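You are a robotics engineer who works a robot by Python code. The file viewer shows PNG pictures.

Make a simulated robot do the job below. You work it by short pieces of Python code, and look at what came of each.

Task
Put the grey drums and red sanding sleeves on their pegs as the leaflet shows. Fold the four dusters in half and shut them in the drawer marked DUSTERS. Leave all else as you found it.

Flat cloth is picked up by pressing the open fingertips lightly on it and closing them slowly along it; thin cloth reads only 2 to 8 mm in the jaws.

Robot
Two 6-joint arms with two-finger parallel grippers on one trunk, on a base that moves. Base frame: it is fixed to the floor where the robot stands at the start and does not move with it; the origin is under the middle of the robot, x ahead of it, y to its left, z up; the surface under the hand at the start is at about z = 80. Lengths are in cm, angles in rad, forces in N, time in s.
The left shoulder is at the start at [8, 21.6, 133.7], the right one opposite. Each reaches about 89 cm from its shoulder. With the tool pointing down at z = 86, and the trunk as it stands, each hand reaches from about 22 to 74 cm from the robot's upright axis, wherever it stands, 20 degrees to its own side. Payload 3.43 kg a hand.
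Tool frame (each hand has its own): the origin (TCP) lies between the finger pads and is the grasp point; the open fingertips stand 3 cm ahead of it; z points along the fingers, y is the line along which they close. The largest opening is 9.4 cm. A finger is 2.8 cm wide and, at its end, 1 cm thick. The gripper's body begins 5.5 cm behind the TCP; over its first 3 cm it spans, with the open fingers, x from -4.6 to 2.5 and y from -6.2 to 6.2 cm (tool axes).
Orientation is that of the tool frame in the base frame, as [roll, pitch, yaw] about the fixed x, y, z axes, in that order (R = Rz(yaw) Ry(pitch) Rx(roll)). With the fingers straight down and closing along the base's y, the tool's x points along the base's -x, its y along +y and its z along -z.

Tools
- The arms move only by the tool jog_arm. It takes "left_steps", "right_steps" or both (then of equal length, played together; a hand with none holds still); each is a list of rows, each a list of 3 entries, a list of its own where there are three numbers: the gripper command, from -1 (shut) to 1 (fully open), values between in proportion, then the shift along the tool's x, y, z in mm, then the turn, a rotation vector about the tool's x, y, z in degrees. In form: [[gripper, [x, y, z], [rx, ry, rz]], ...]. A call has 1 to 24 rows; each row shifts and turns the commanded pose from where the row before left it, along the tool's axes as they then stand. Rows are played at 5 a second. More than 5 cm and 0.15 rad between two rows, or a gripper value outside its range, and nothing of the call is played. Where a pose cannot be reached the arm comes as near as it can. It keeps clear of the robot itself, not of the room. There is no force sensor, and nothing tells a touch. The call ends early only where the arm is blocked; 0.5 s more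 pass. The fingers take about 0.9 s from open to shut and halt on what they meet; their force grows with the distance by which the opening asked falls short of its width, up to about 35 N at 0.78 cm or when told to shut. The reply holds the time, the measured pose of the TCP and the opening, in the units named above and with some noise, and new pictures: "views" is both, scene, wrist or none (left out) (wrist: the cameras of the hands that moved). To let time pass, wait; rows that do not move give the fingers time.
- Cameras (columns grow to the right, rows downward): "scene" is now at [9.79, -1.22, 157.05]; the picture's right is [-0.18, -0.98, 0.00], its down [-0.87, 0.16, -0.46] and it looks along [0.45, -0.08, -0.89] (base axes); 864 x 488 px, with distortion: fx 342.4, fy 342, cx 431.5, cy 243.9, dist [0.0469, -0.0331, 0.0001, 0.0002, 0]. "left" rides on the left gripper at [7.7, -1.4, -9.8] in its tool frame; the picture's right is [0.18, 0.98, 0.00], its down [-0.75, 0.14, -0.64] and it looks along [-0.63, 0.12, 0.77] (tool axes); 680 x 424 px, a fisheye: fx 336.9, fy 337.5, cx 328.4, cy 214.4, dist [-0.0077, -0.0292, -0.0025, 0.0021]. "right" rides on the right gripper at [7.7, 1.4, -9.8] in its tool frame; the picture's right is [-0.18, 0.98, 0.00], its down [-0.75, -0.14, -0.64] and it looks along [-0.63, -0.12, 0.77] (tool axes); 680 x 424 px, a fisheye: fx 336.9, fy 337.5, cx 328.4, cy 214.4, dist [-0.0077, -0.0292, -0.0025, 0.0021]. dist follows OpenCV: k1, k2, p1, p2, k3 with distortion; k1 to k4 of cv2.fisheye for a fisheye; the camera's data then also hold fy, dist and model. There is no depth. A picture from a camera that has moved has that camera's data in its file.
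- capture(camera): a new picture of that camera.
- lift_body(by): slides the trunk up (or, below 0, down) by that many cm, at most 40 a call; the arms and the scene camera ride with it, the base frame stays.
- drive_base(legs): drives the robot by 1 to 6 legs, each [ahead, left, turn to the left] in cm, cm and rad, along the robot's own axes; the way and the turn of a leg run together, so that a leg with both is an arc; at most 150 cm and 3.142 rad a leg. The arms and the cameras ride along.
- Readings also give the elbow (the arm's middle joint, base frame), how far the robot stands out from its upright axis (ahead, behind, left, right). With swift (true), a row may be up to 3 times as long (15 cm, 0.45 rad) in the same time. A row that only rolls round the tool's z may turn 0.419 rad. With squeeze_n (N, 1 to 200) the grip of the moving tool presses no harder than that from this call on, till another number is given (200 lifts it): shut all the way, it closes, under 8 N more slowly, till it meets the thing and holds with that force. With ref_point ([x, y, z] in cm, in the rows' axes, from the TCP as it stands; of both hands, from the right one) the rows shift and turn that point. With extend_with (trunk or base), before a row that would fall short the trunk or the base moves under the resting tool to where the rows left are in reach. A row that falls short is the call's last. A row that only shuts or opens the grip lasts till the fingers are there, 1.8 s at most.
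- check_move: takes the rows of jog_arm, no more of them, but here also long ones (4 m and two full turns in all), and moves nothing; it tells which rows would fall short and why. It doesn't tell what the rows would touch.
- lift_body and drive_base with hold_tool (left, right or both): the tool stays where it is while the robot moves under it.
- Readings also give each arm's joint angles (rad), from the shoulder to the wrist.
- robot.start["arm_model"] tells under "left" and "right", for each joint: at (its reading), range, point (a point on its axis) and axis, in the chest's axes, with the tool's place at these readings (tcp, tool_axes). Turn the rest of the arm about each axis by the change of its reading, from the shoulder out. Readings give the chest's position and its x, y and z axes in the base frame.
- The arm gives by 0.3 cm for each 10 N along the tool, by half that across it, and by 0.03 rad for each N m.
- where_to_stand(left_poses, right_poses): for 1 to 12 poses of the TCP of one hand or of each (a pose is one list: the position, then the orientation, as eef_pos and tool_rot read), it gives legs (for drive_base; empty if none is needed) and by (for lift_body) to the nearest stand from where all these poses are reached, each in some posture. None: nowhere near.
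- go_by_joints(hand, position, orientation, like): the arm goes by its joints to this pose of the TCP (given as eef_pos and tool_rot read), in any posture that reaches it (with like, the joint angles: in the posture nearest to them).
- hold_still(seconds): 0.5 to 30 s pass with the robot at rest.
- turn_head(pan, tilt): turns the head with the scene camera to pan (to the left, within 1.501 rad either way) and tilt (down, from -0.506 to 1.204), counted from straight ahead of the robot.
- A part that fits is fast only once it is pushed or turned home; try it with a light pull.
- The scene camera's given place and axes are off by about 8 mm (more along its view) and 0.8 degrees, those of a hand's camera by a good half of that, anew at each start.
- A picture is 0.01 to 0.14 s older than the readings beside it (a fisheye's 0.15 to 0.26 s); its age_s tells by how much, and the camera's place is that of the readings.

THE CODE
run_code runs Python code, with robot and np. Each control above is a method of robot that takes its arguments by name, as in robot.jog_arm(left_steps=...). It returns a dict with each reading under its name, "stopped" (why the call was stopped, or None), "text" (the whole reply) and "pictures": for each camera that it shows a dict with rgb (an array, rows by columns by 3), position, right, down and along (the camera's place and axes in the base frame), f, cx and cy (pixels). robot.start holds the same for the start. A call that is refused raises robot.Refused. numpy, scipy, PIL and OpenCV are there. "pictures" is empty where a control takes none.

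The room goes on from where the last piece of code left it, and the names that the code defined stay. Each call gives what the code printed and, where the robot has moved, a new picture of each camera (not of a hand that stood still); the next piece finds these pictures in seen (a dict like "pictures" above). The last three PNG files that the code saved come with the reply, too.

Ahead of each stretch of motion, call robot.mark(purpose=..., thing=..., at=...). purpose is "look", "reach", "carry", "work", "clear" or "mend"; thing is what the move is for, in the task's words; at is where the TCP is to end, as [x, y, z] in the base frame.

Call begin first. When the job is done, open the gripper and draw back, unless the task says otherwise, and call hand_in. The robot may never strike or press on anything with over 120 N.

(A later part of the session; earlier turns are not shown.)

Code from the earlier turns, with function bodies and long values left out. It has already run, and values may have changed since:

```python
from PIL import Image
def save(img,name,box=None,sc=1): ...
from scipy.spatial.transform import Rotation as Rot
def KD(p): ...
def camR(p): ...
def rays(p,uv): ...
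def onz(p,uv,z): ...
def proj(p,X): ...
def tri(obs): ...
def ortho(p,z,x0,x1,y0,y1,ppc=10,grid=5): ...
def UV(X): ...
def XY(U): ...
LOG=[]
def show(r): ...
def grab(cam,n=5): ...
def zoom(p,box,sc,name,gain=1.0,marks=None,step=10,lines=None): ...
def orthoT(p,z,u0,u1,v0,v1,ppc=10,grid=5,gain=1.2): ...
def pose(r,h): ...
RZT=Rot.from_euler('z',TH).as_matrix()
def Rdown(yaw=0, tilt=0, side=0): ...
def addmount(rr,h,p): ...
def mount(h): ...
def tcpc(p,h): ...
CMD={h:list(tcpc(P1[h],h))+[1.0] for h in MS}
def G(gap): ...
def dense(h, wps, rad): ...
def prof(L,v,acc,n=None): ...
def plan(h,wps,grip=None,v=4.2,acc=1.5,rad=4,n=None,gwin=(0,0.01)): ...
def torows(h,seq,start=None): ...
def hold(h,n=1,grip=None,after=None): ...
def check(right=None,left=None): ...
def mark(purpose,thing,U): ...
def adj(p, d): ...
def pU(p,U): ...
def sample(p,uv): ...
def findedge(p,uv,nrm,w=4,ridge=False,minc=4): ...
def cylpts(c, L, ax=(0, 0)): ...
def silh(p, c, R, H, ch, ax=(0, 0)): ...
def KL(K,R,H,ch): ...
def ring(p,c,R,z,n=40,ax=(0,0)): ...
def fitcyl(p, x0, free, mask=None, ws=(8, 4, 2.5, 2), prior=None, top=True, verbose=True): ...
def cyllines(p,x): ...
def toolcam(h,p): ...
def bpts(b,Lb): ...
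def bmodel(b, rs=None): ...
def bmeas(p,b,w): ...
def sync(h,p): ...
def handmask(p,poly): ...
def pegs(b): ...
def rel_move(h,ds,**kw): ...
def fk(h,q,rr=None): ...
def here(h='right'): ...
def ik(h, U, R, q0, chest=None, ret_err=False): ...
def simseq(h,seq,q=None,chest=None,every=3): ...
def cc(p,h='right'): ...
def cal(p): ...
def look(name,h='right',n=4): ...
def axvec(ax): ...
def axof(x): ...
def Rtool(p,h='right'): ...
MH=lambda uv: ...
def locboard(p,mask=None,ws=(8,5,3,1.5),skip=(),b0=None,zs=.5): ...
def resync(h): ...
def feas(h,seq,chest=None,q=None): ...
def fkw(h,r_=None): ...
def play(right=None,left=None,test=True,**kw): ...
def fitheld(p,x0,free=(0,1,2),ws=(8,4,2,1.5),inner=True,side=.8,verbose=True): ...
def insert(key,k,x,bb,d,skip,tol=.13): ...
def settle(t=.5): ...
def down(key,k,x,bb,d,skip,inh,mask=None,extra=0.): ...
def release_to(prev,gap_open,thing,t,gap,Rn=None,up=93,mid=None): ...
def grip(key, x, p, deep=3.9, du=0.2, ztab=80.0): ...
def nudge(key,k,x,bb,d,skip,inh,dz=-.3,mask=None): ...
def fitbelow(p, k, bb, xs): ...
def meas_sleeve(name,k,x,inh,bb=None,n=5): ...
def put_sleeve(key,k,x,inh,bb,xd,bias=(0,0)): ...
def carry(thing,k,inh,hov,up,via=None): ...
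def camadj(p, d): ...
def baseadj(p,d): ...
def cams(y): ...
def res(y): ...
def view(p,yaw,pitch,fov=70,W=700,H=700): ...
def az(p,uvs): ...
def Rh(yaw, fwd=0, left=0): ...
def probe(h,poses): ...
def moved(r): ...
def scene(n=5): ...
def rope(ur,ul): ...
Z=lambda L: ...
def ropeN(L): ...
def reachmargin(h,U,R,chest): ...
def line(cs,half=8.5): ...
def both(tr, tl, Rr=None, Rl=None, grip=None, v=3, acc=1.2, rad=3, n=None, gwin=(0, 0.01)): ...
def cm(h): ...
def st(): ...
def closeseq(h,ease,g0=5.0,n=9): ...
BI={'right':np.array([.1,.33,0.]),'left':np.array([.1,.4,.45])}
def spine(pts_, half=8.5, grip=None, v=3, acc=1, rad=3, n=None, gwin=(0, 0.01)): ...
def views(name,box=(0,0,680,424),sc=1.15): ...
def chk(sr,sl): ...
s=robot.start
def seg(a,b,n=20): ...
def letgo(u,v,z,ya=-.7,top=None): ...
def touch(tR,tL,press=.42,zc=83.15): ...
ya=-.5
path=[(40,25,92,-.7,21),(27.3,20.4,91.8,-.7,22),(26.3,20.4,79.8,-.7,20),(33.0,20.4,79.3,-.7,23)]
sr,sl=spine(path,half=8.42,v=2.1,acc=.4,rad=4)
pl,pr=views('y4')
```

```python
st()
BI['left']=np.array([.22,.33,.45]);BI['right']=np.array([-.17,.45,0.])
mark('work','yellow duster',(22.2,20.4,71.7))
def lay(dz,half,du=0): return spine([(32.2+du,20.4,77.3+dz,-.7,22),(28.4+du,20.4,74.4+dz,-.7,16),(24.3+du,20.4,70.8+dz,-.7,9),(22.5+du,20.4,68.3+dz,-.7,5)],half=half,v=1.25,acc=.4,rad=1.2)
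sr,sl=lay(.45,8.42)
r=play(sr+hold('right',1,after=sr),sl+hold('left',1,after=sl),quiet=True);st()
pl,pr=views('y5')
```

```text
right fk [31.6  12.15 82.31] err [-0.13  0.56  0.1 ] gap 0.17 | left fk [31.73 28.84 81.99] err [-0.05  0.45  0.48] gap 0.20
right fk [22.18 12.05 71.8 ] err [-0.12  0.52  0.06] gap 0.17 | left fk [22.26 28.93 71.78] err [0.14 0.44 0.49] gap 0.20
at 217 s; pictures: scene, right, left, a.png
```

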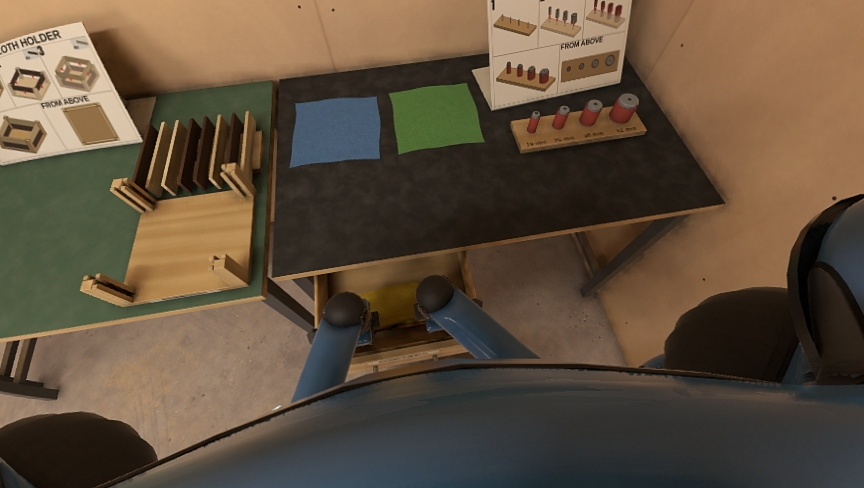

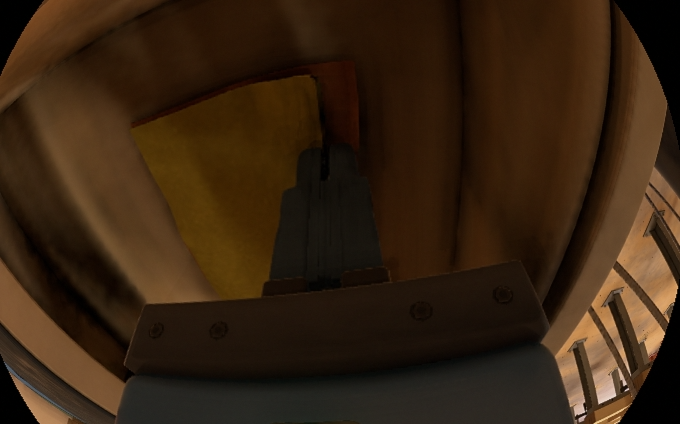

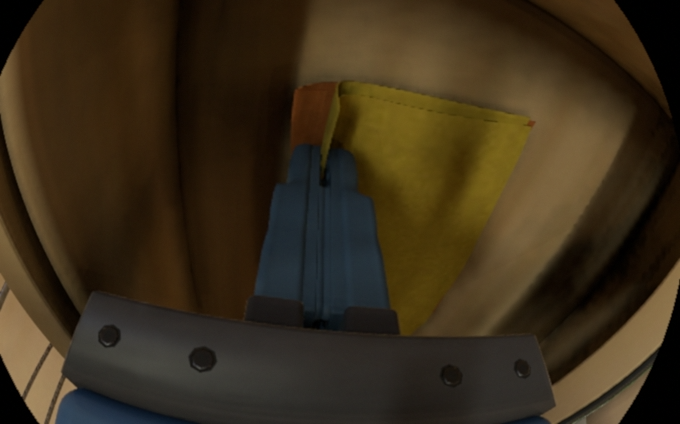

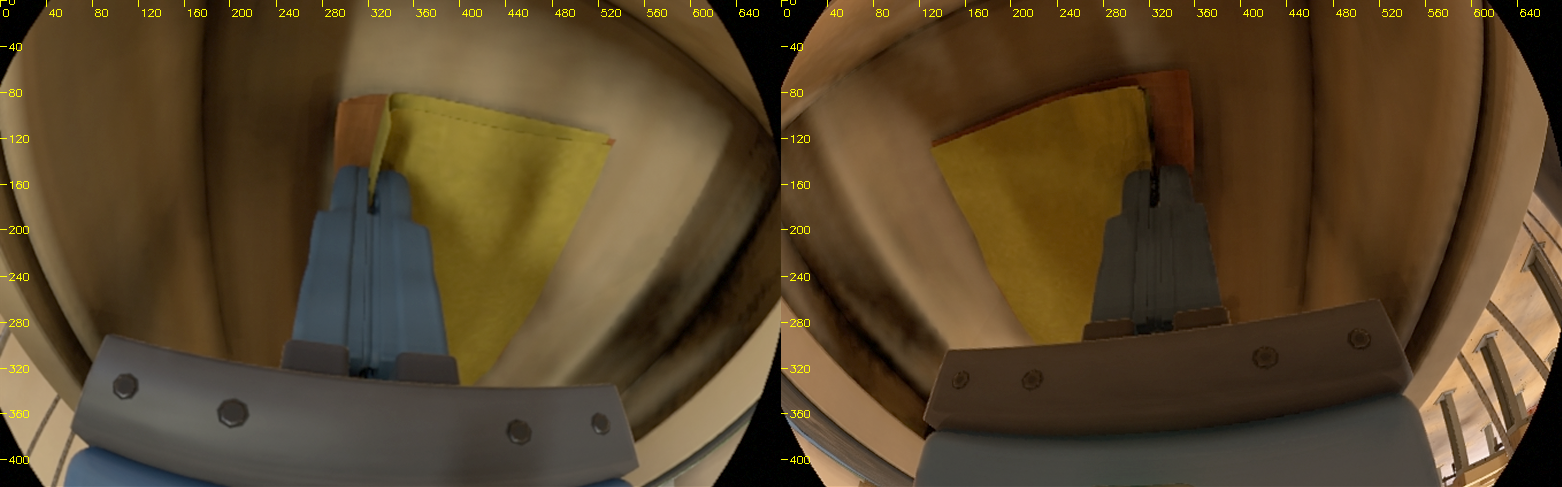

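```python
print(s['arm_model']['right']['range'],s['arm_model']['left']['range'])
print((RZT.T@Rh(0,45)).round(2))
for h,v_ in(('right',1.0),('left',31)):
    q0=np.array(LOG[-1][h+'_joint angles'])
    for yw in ((0,90,180) if h=='right' else (0,-90,-180)):
        for ln in (30,40,45,50,55):
            best=None;q=q0.copy()
            y0=90 if h=='right' else -90
            for t in np.linspace(0,1,12):
                q,e=ik(h,np.array([25+25*t,here(h)[1]*(1-t)+v_*t,86]),Rh(y0+(yw-y0)*t,15+(ln-15)*t),q)
            for u in np.arange(50,85,.5):
                q,e=ik(h,np.array([u,v_,83.1]),Rh(yw,ln),q)
                if e<.03: best=(u,q.round(2))
                elif best: break
            print(h,yw,ln,best)
```

```text
[[-1.8675, 1.8675], [-1.15192, 2.16421], [0.0, 0.0], [0.03491, 2.56563], [-2.86234, 2.86234], [-2.00713, 2.00713], [-3.00197, 3.00197]] [[-1.8675, 1.8675], [-1.15192, 2.16421], [0.0, 0.0], [0.03491, 2.56563], [-2.86234, 2.86234], [-2.00713, 2.00713], [-3.00197, 3.00197]]
[[-0.71 -0.    0.71]
 [ 0.    1.   -0.  ]
 [-0.71 -0.   -0.71]]
right 0 30 (np.float64(68.5), array([-0.11,  0.91,  0.  ,  0.42, -0.07, -0.81,  0.13]))
right 0 40 (np.float64(70.5), array([-0.11,  0.89,  0.  ,  0.38, -0.12, -0.58,  0.17]))
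right 0 45 (np.float64(71.0), array([-0.11,  0.86,  0.  ,  0.42, -0.15, -0.5 ,  0.2 ]))
right 0 50 (np.float64(71.5), array([-0.12,  0.84,  0.  ,  0.4 , -0.21, -0.38,  0.26]))
right 0 55 (np.float64(72.0), array([-0.12,  0.87,  0.  ,  0.29, -0.4 , -0.22,  0.45]))
right 90 30 (np.float64(68.5), array([-0.11,  0.91,  0.  ,  0.42, -0.07, -0.81, -1.44]))
right 90 40 (np.float64(70.5), array([-0.11,  0.89,  0.  ,  0.38, -0.12, -0.58, -1.4 ]))
right 90 45 (np.float64(71.0), array([-0.11,  0.86,  0.  ,  0.42, -0.15, -0.5 , -1.37]))
right 90 50 (np.float64(71.5), array([-0.12,  0.84,  0.  ,  0.4 , -0.21, -0.38, -1.31]))
right 90 55 (np.float64(72.0), array([-0.12,  0.87,  0.  ,  0.29, -0.4 , -0.22, -1.12]))
right 180 30 (np.float64(51.0), array([-0.15,  0.22,  0.  ,  1.59, -0.07, -1.29, -3.  ]))
right 180 40 (np.float64(70.5), array([-0.11,  0.89,  0.  ,  0.38, -0.12, -0.58, -2.97]))
right 180 45 (np.float64(71.0), array([-0.11,  0.85,  0.  ,  0.42, -0.15, -0.5 , -2.94]))
right 180 50 (np.float64(71.5), array([-0.12,  0.84,  0.  ,  0.4 , -0.21, -0.38, -2.88]))
right 180 55 (np.float64(72.0), array([-0.12,  0.87,  0.  ,  0.29, -0.4 , -0.22, -2.69]))
left 0 30 (np.float64(69.0), array([-0.1 ,  0.91,  0.  ,  0.42, -0.08, -0.81,  0.16]))
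left 0 40 (np.float64(71.0), array([-0.11,  0.89,  0.  ,  0.38, -0.14, -0.59,  0.21]))
left 0 45 (np.float64(71.5), array([-0.11,  0.86,  0.  ,  0.42, -0.18, -0.5 ,  0.24]))
left 0 50 (np.float64(72.0), array([-0.11,  0.84,  0.  ,  0.4 , -0.25, -0.39,  0.31]))
left 0 55 (np.float64(72.5), array([-0.11,  0.87,  0.  ,  0.29, -0.47, -0.23,  0.53]))
left -90 30 (np.float64(69.0), array([-0.1 ,  0.91,  0.  ,  0.42, -0.08, -0.81, -1.41]))
left -90 40 (np.float64(71.0), array([-0.11,  0.89,  0.  ,  0.38, -0.14, -0.59, -1.36]))
left -90 45 (np.float64(71.5), array([-0.11,  0.85,  0.  ,  0.42, -0.18, -0.5 , -1.33]))
left -90 50 (np.float64(72.0), array([-0.11,  0.84,  0.  ,  0.4 , -0.25, -0.39, -1.26]))
left -90 55 (np.float64(72.5), array([-0.11,  0.87,  0.  ,  0.29, -0.47, -0.23, -1.04]))
left -180 30 (np.float64(69.0), array([-0.1 ,  0.91,  0.  ,  0.42, -0.08, -0.81, -2.98]))
left -180 40 (np.float64(71.0), array([-0.11,  0.89,  0.  ,  0.38, -0.14, -0.59, -2.93]))
left -180 45 (np.float64(71.5), array([-0.11,  0.85,  0.  ,  0.42, -0.18, -0.5 , -2.9 ]))
left -180 50 (np.float64(72.0), array([-0.11,  0.84,  0.  ,  0.4 , -0.25, -0.39, -2.83]))
left -180 55 (np.float64(72.5), array([-0.11,  0.87,  0.  ,  0.29, -0.47, -0.23, -2.61]))
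at 217 s; pictures: none, as the robot has not moved
```

```python
mark('clear','yellow duster',(23,20.4,83))
sr,sl=letgo(22.5,20.4,68.75,top=[(24,20.4,80,-.7,16)])
r=play(sr,sl,quiet=True)
st();pl,pr=views('y6')
Image.fromarray(np.hstack([orthoT(pl,67.7,14,40,2,40,16,5,1.8),orthoT(pr,67.7,14,40,2,40,16,5,1.8)])).save('a.png')
sc_=scene(5);Image.fromarray(orthoT(sc_,80.1,60,97,-16,48,14,5,1.2)).save('b.png')
```

```text
right fk [23.14 11.92 82.95] err [-0.1   0.46  0.07] gap 2.59 | left fk [23.19 28.96 82.93] err [0.13 0.38 0.5 ] gap 2.58
at 220 s; pictures: scene, right, left, a.png, b.png
```

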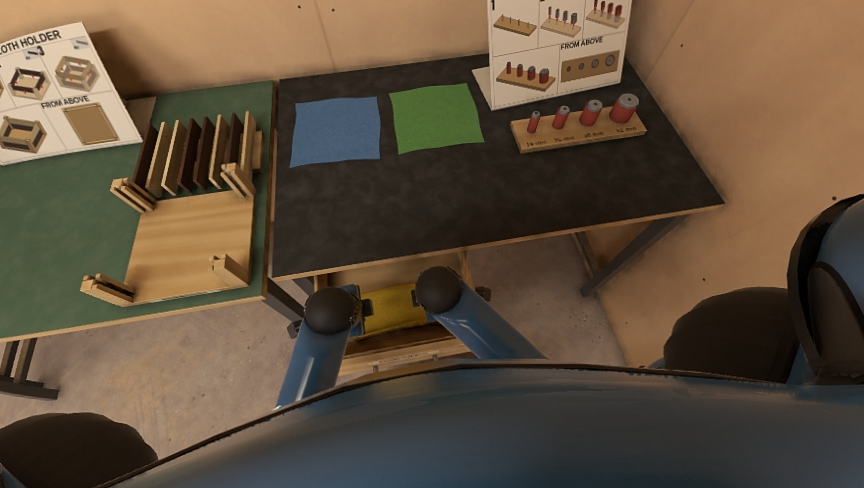

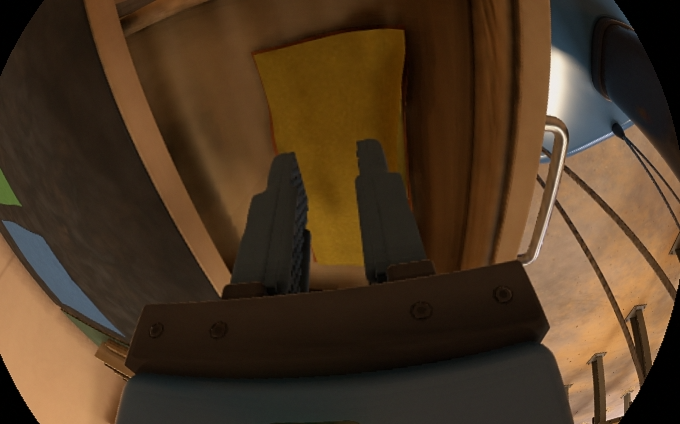

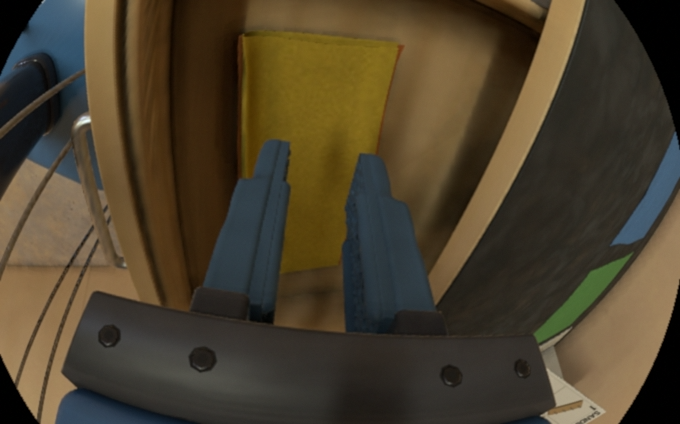

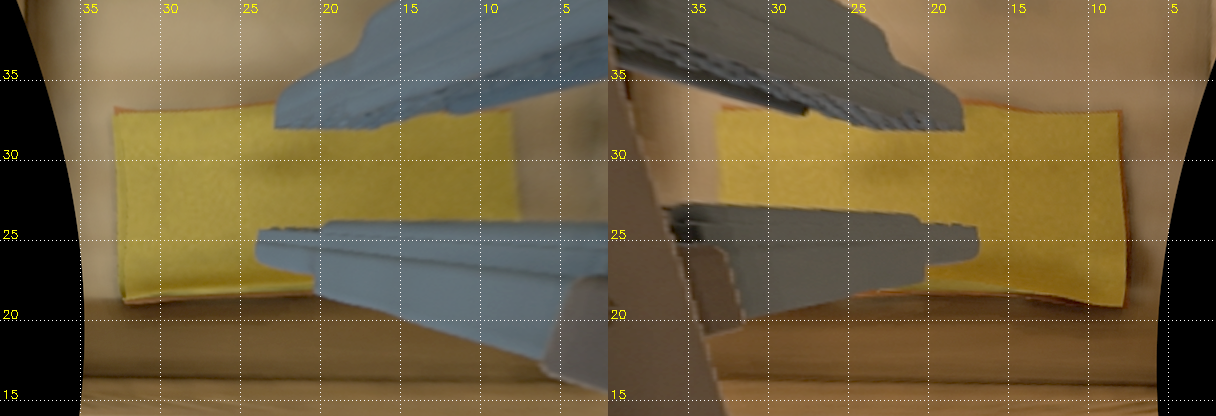

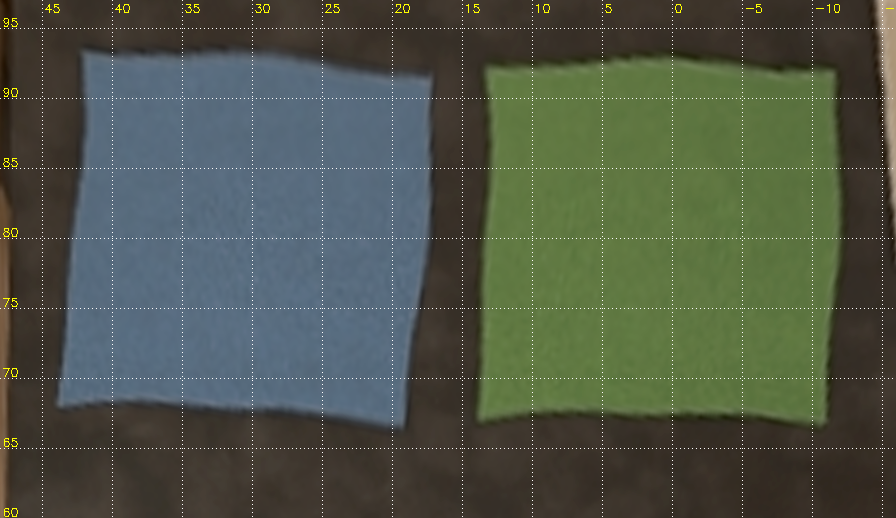

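```python
mark('reach','green and blue dusters',(69.5,16,83.2))
br=np.array([0,.4,-.3]);bl=np.array([.1,.45,.35])
tr=[np.array(a)-br for a in((31,10.5,88.5),(62,1.8,87),(69.3,1.3,84.6))];tl=[np.array(a)-bl for a in((31,29.3,88.5),(62,31.2,87),(69.8,31.4,84.6))]
sr,sl=both(tr,tl,[Rh(75,20),Rh(8,37),Rh(1,40)],[Rh(-75,20),Rh(-4,37),Rh(3.5,40)],grip=G(7),v=4.2,acc=1.2,rad=5,gwin=(.1,.7))
print(len(sr));chk(sr,sl);q=simseq('left',sl,every=4);q=simseq('right',sr,every=4)
```

```text
19
19 [] [] every row is in reach
0 [23.7 28.6 82.9] [-0.44 -0.37  0.    2.26 -0.12 -1.63 -1.13] err 0.00 dq 0.02
4 [34.3 29.1 87.9] [-0.29 -0.09  0.    2.17 -0.1  -1.73 -0.98] err 0.00 dq 0.07
8 [44.6 29.7 87.5] [-0.19  0.1   0.    1.91 -0.05 -1.53 -0.58] err 0.00 dq 0.10
12 [56.6 30.4 86.9] [-0.14  0.34  0.    1.51 -0.06 -1.26 -0.13] err 0.00 dq 0.12
16 [67.  30.9 85.1] [-0.12  0.63  0.    0.95 -0.1  -0.91  0.18] err 0.00 dq 0.21
18 [69.7 31.  84.2] [-0.11  0.76  0.    0.69 -0.12 -0.76  0.24] err 0.00 dq 0.09
0 [23.9 11.4 83.4] [-0.69 -0.24  0.    2.17 -0.18 -1.71 -0.91] err 0.00 dq 0.03
4 [34.1  9.2 88.5] [-0.46 -0.02  0.    2.11 -0.15 -1.76 -0.87] err 0.00 dq 0.06
8 [44.4  6.3 88.2] [-0.29  0.13  0.    1.89 -0.08 -1.55 -0.56] err 0.00 dq 0.08
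12 [56.6  2.9 87.6] [-0.17  0.37  0.    1.5  -0.06 -1.27 -0.2 ] err 0.00 dq 0.11
16 [66.8  1.1 85.7] [-0.12  0.64  0.    0.96 -0.08 -0.92  0.07] err 0.00 dq 0.20
18 [69.3  0.9 84.9] [-0.11  0.75  0.    0.72 -0.09 -0.78  0.12] err 0.00 dq 0.08
at 220 s; pictures: scene
```

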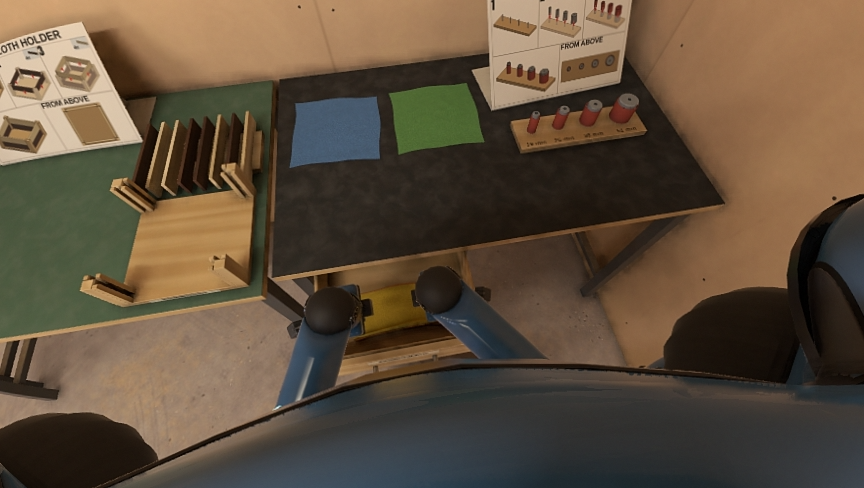

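```python
sr,sl=both(tr,tl,[Rh(75,20),Rh(8,37),Rh(0,40)],[Rh(-75,20),Rh(-8,37),Rh(0,40)],grip=G(7),v=4.2,acc=1.2,rad=5,gwin=(.1,.7))
r=play(sr+hold('right',1,after=sr),sl+hold('left',1,after=sl),quiet=True);st()
for h in('right','left'):
    P,R=fkw(h);print(h,(RZT.T@R).round(3)[:,1],(RZT.T@R).round(3)[:,2],UV(np.array(r[h+'_eef_pos'])).round(2),np.round(r[h+'_tool_rot'],3))
```

```text
right fk [69.06  1.55 84.63] err [-0.24  0.65 -0.27] gap 6.97 | left fk [69.71 31.46 84.97] err [0.01 0.51 0.72] gap 7.02
right [-0.  1.  0.] [ 0.64  0.   -0.77] [68.84  1.47 84.47] [3.14 0.69 2.79]
left [-0.  1. -0.] [ 0.65 -0.   -0.76] [69.57 31.44 84.94] [-3.14  0.7   2.8 ]
at 224 s; pictures: scene, right, left
```

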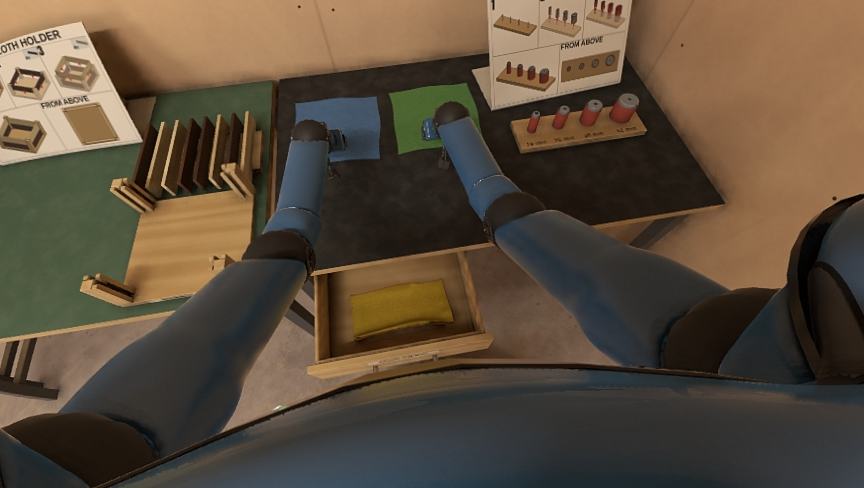

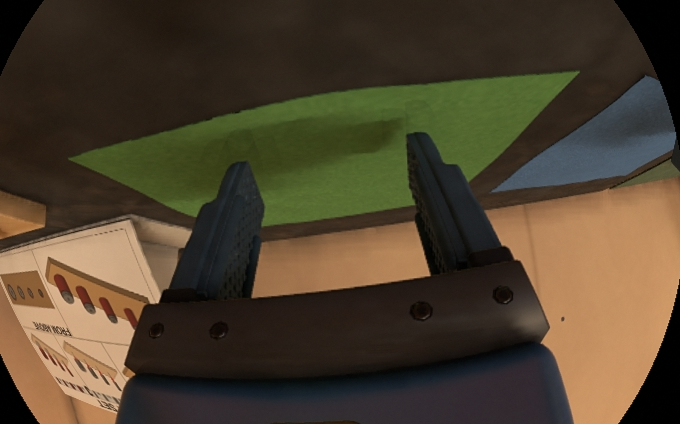

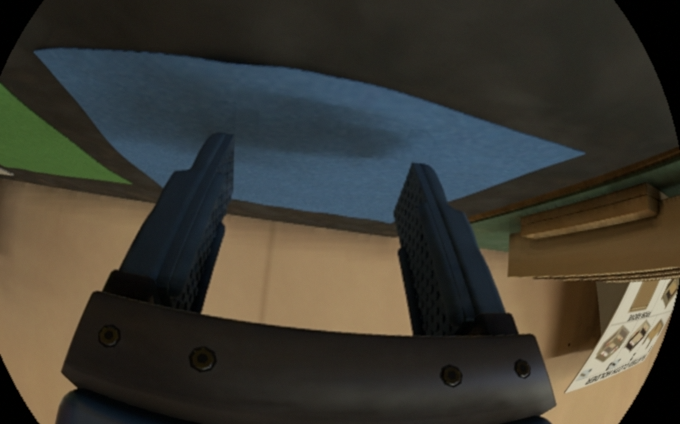

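```python
r=touch((69.4,1.4),(69.8,31.4),press=.5,zc=83.28);st()
print([UV(CMD[h][0]).round(2) for h in('right','left')],[UV(np.array(r[h+'_eef_pos'])).round(2) for h in('right','left')])
```

```text
right fk [69.68  1.19 83.13] err [0.04 0.44 0.07] gap 6.97 | left fk [70.12 31.32 83.13] err [0.33 0.43 1.07] gap 7.02
[array([69.64,  0.75, 83.05]), array([69.79, 30.89, 82.06])] [array([69.12,  1.1 , 83.27]), array([69.65, 31.35, 83.23])]
at 225 s; pictures: scene, right, left
```

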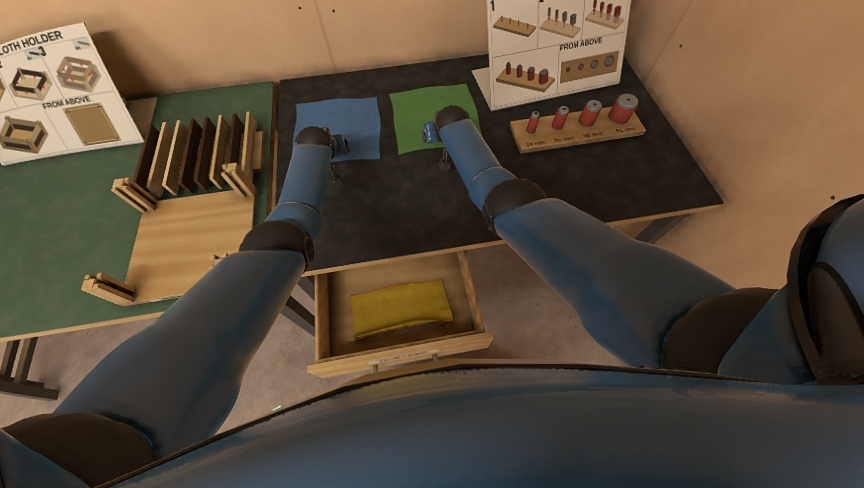

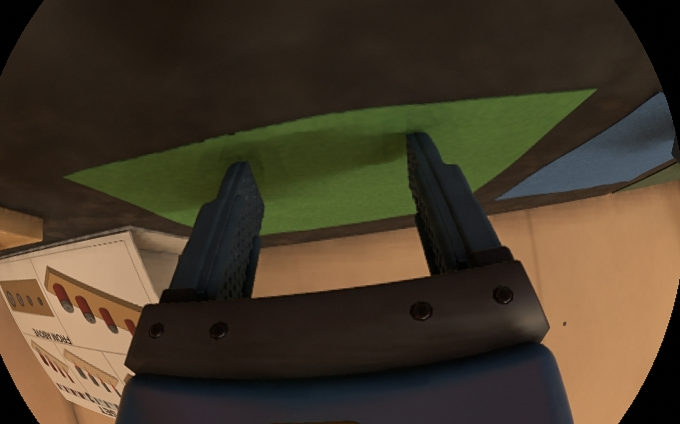

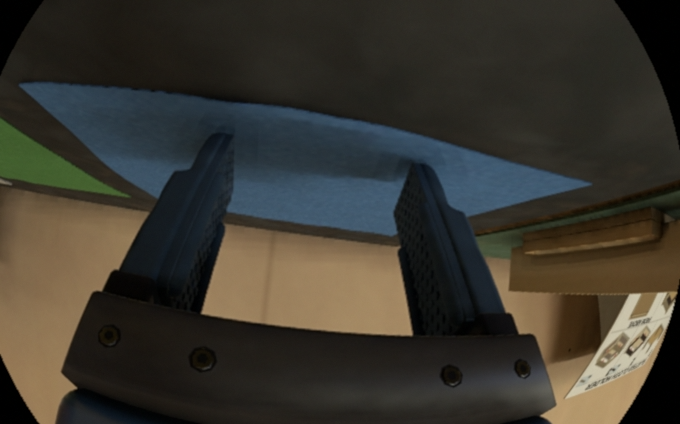

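```python
mark('work','green and blue dusters',(40.7,16,83.2))
Rz=lambda a:Rot.from_euler('z',np.radians(a)).as_matrix()
sr,sl=both([np.array([62.6,.75,82.95])],[np.array([62.8,30.8,82.08])],Rz(.2)@Rh(0,40),Rz(.9)@Rh(0,40),v=1.5,acc=.5)
r=play(sr,sl,quiet=True);st()
print([UV(np.array(r[h+'_eef_pos'])).round(2) for h in('right','left')])
sc_=scene(4);Image.fromarray(orthoT(sc_,80.1,50,97,-16,48,12,5,1.2)).save('b.png')
```

```text
right fk [63.03  1.1  83.42] err [0.43 0.35 0.47] gap 6.97 | left fk [63.31 31.33 83.31] err [0.51 0.53 1.23] gap 7.03
[array([62.72,  1.01, 83.23]), array([62.99, 31.28, 83.24])]
at 227 s; pictures: scene, right, left, b.png
```

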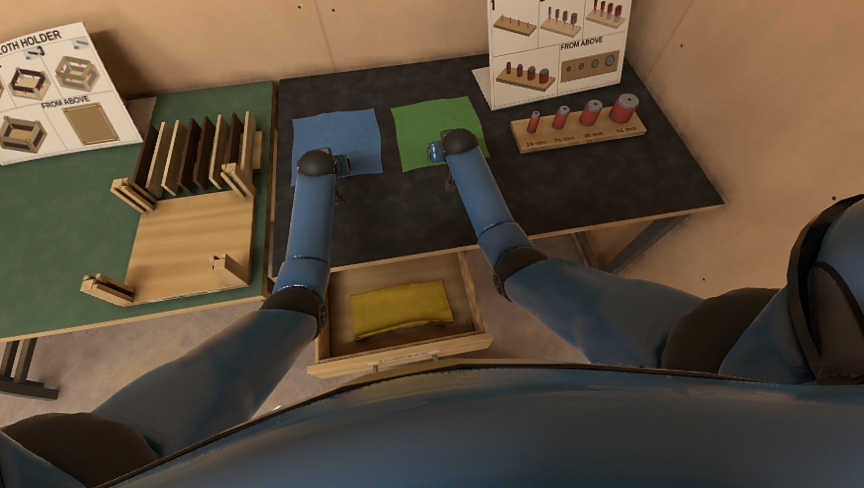

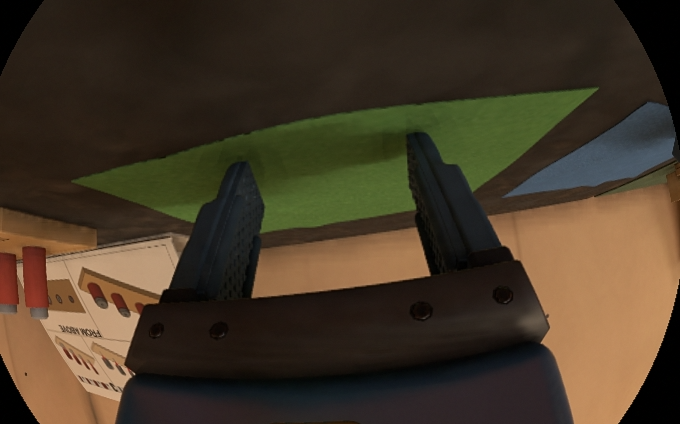

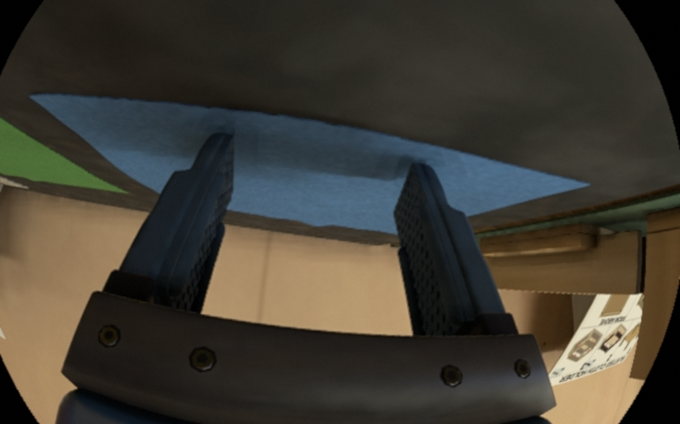

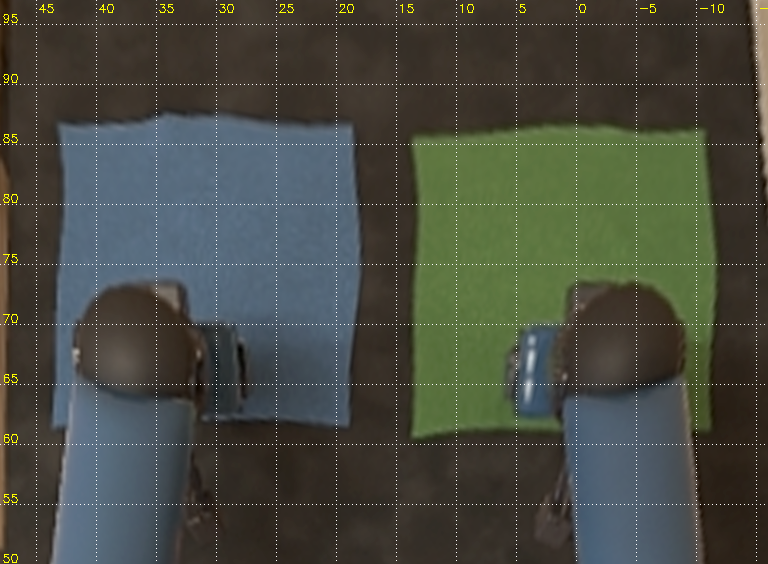

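```python
sr,sl=both([np.array([58,.75,82.93]),np.array([39.9,.75,82.85])],[np.array([58,30.75,82.0]),np.array([39.6,30.5,82.12])],None,None,v=2.0,acc=.5)
r=play(sr,sl,quiet=True);st()
print([UV(np.array(r[h+'_eef_pos'])).round(2) for h in('right','left')])
sc_=scene(4);Image.fromarray(orthoT(sc_,80.1,30,77,-16,48,12,5,1.2)).save('b.png')
```

```text
right fk [40.21  1.16 83.42] err [0.31 0.41 0.57] gap 6.97 | left fk [40.26 30.95 83.24] err [0.66 0.45 1.12] gap 7.02
[array([40.02,  1.13, 83.31]), array([40.05, 30.81, 83.28])]
at 230 s; pictures: scene, right, left, b.png
```

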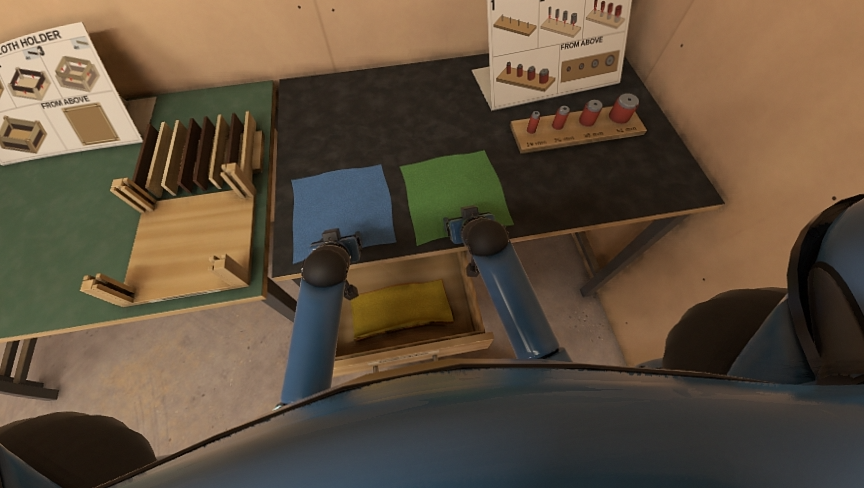

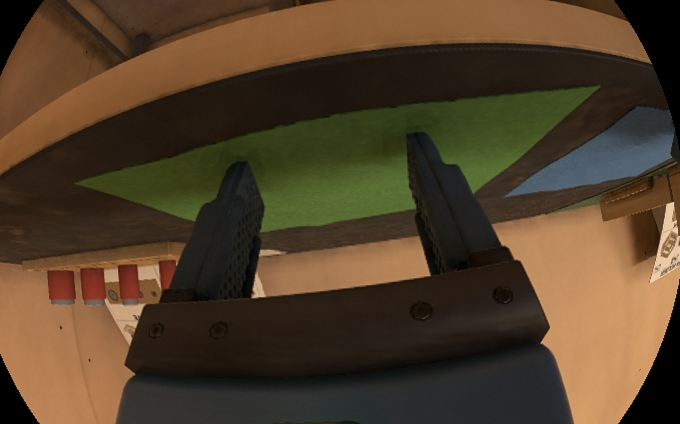

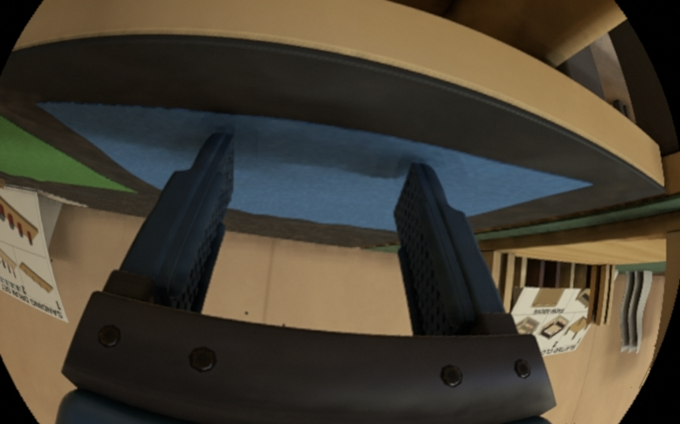

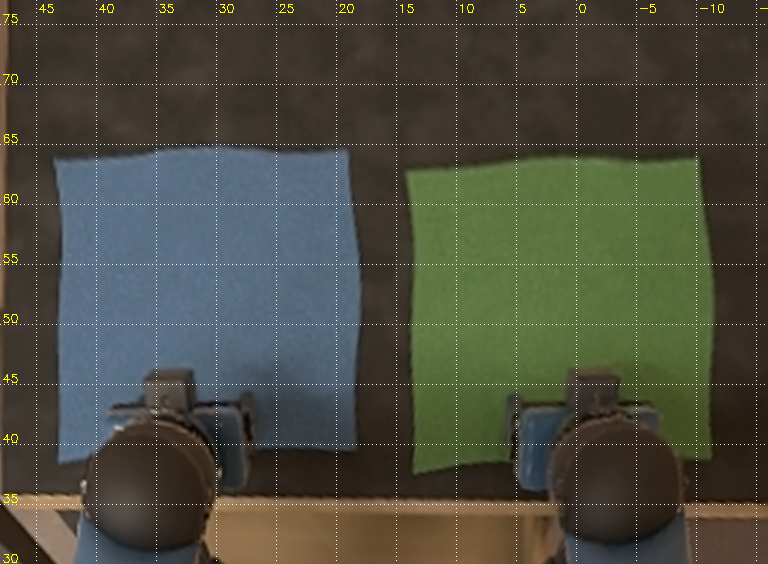

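```python
BI['left']=np.array([.1,.42,.55]);BI['right']=np.array([0.,.4,-.15])
m,d,ya=line([(37.4,13.6),(38.6,-11.1),(62.8,14.2),(63.9,-10.1)]);print(m,d,ya)
def toline(h,m,d,ya,z,half=8.5):
    sg=1 if h=='left' else -1
    return np.array([*(m+sg*half*d),z])-BI[h],Rz(ya)@Rh(-90*sg,0)
m=m+np.array([.45,0])
mark('reach','green duster',(m[0],m[1],83.1))
pr_,Rr_=toline('right',m,d,ya,85.5);pl_,Rl_=toline('left',m,d,ya,85.5)
cr=UV(CMD['right'][0]);cl=UV(CMD['left'][0])
sr,sl=both([cr+[-.2,0,3.2],pr_+[-2,1,2.2],pr_],[cl+[-.2,0,3.6],pl_+[-2,2.5,2.2],pl_],[CMD['right'][1],Rz(ya)@Rh(82,4),Rr_],[CMD['left'][1],Rz(ya)@Rh(-82,4),Rl_],grip=G(5.0),v=4,acc=1.2,rad=2,gwin=(.2,.7))
chk(sr,sl)
r=play(sr+hold('right',1,after=sr),sl+hold('left',1,after=sl),quiet=True);st()
pl,pr=views('g0')
Image.fromarray(np.hstack([orthoT(pl,80.15,35,67,-14,18,20,5,1.3),orthoT(pr,80.15,35,67,-14,18,20,5,1.3)])).save('b.png')
```

```text
[50.67  1.65] [-0.05  1.  ] 2.6874212048051995
19 [] [] every row is in reach
right fk [51.41 -6.75 85.52] err [-0.11  0.49 -0.13] gap 4.98 | left fk [50.72  9.98 85.63] err [0.09 0.26 0.68] gap 5.01
at 235 s; pictures: scene, right, left, a.png, b.png
```

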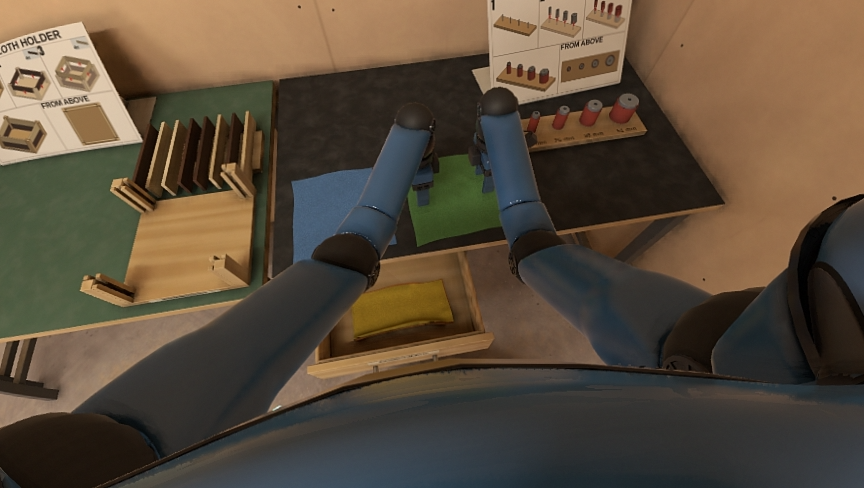

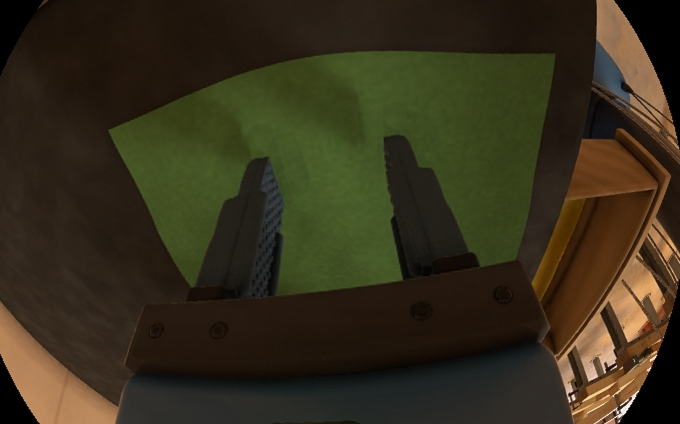

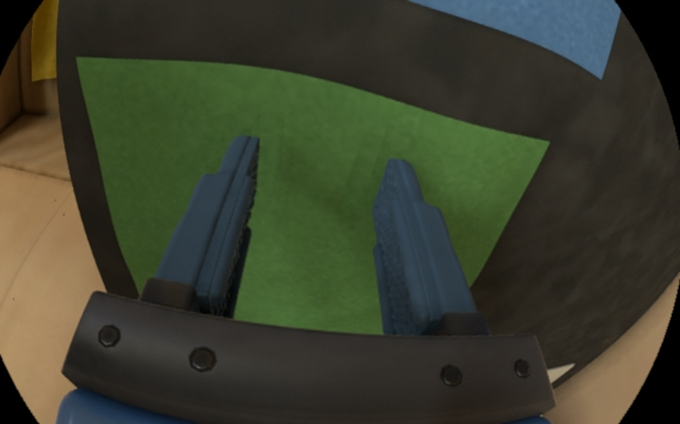

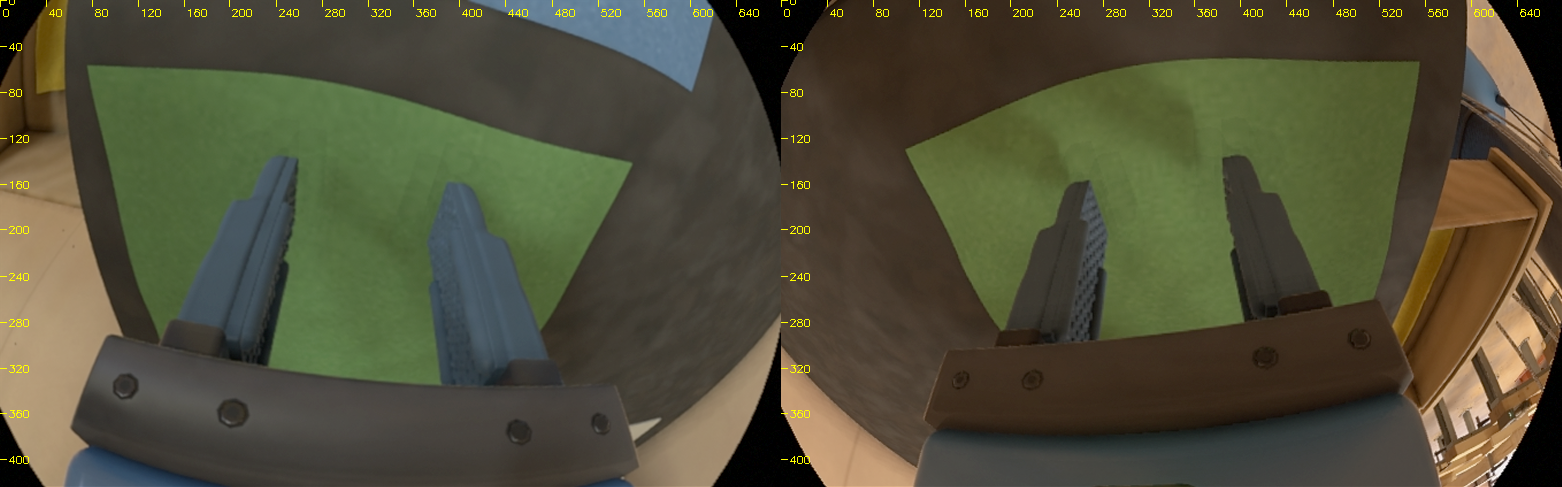

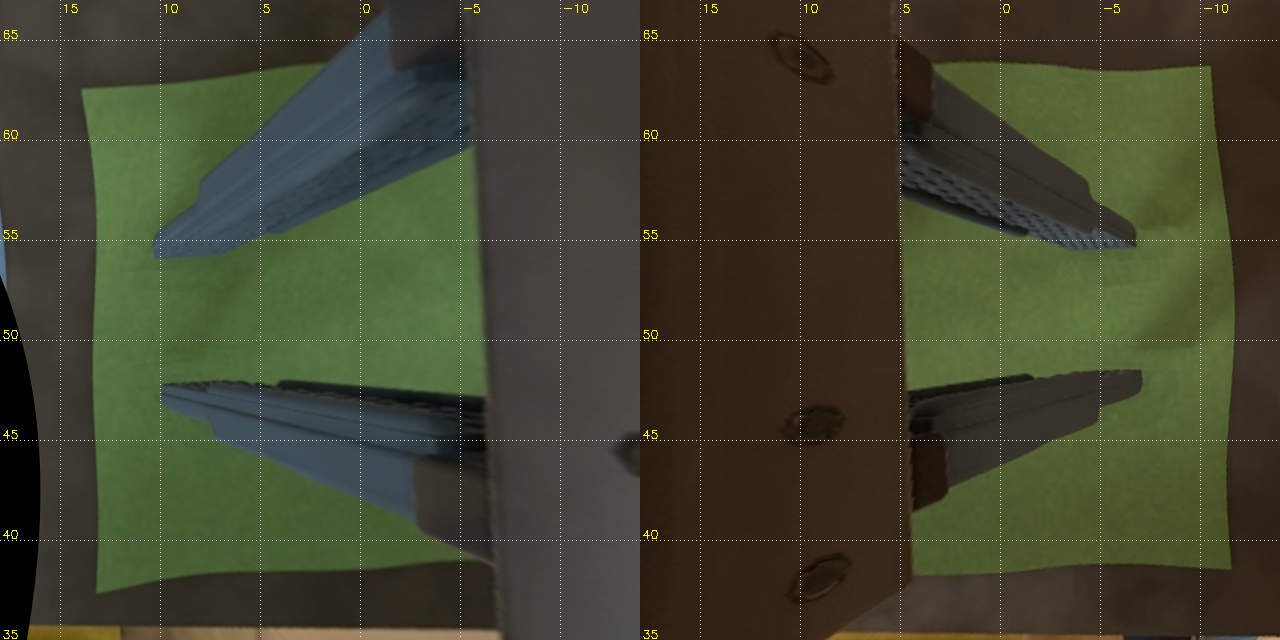

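```python
r=touch((51.05,-7.5),(50.2,9.45),press=.58);st()
print([UV(CMD[h][0]).round(2) for h in('right','left')],[UV(np.array(r[h+'_eef_pos'])).round(2) for h in('right','left')])
```

```text
right fk [51.4  -7.58 83.03] err [0.24 0.41 0.33] gap 4.97 | left fk [50.52  9.59 83.02] err [0.41 0.4  1.13] gap 5.00
[array([51.16, -7.99, 82.7 ]), array([50.11,  9.19, 81.89])] [array([51.03, -7.64, 83.  ]), array([50.17,  9.62, 83.12])]
at 236 s; pictures: scene, right, left
```

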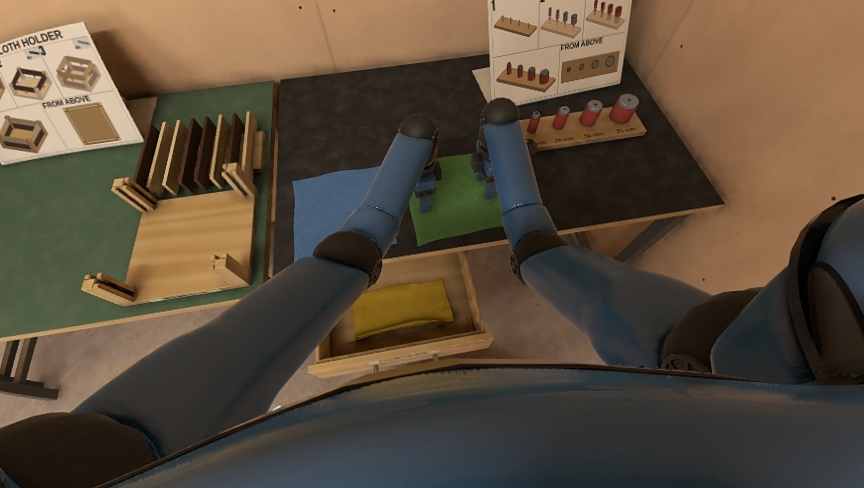

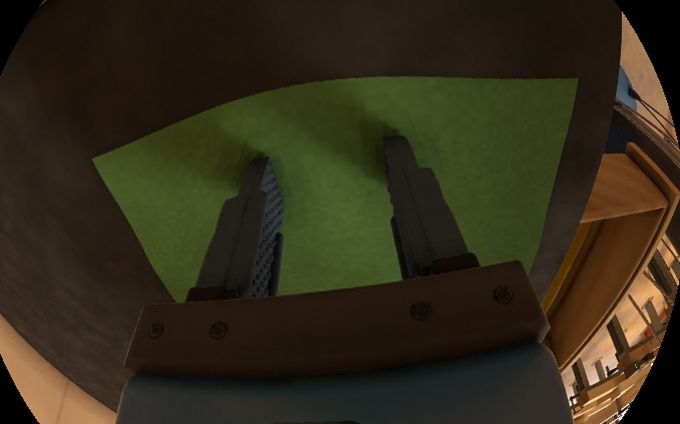

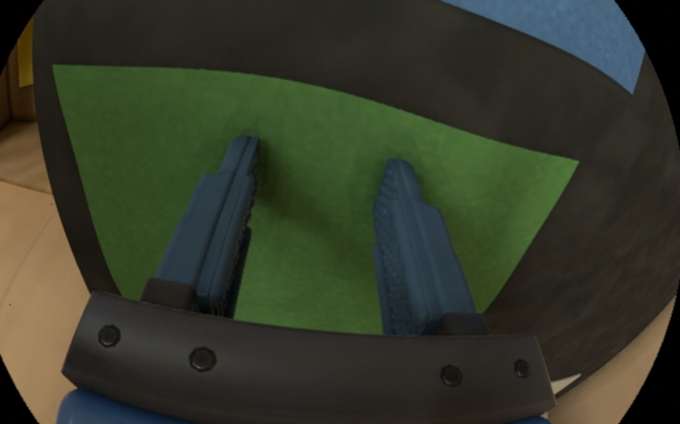

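```python
mark('work','green duster',(50.8,1,83.1))
r=play(closeseq('right',.1),closeseq('left',.1),quiet=True);st()
pl,pr=views('g1')
Image.fromarray(np.hstack([orthoT(pl,80.15,35,67,-14,18,20,5,1.3),orthoT(pr,80.15,35,67,-14,18,20,5,1.3)])).save('b.png')
```

```text
right fk [51.16 -7.57 83.04] err [-0.01  0.42  0.24] gap 0.21 | left fk [50.41  9.59 83.07] err [0.3  0.4  1.08] gap 0.62
at 245 s; pictures: scene, right, left, a.png, b.png
```

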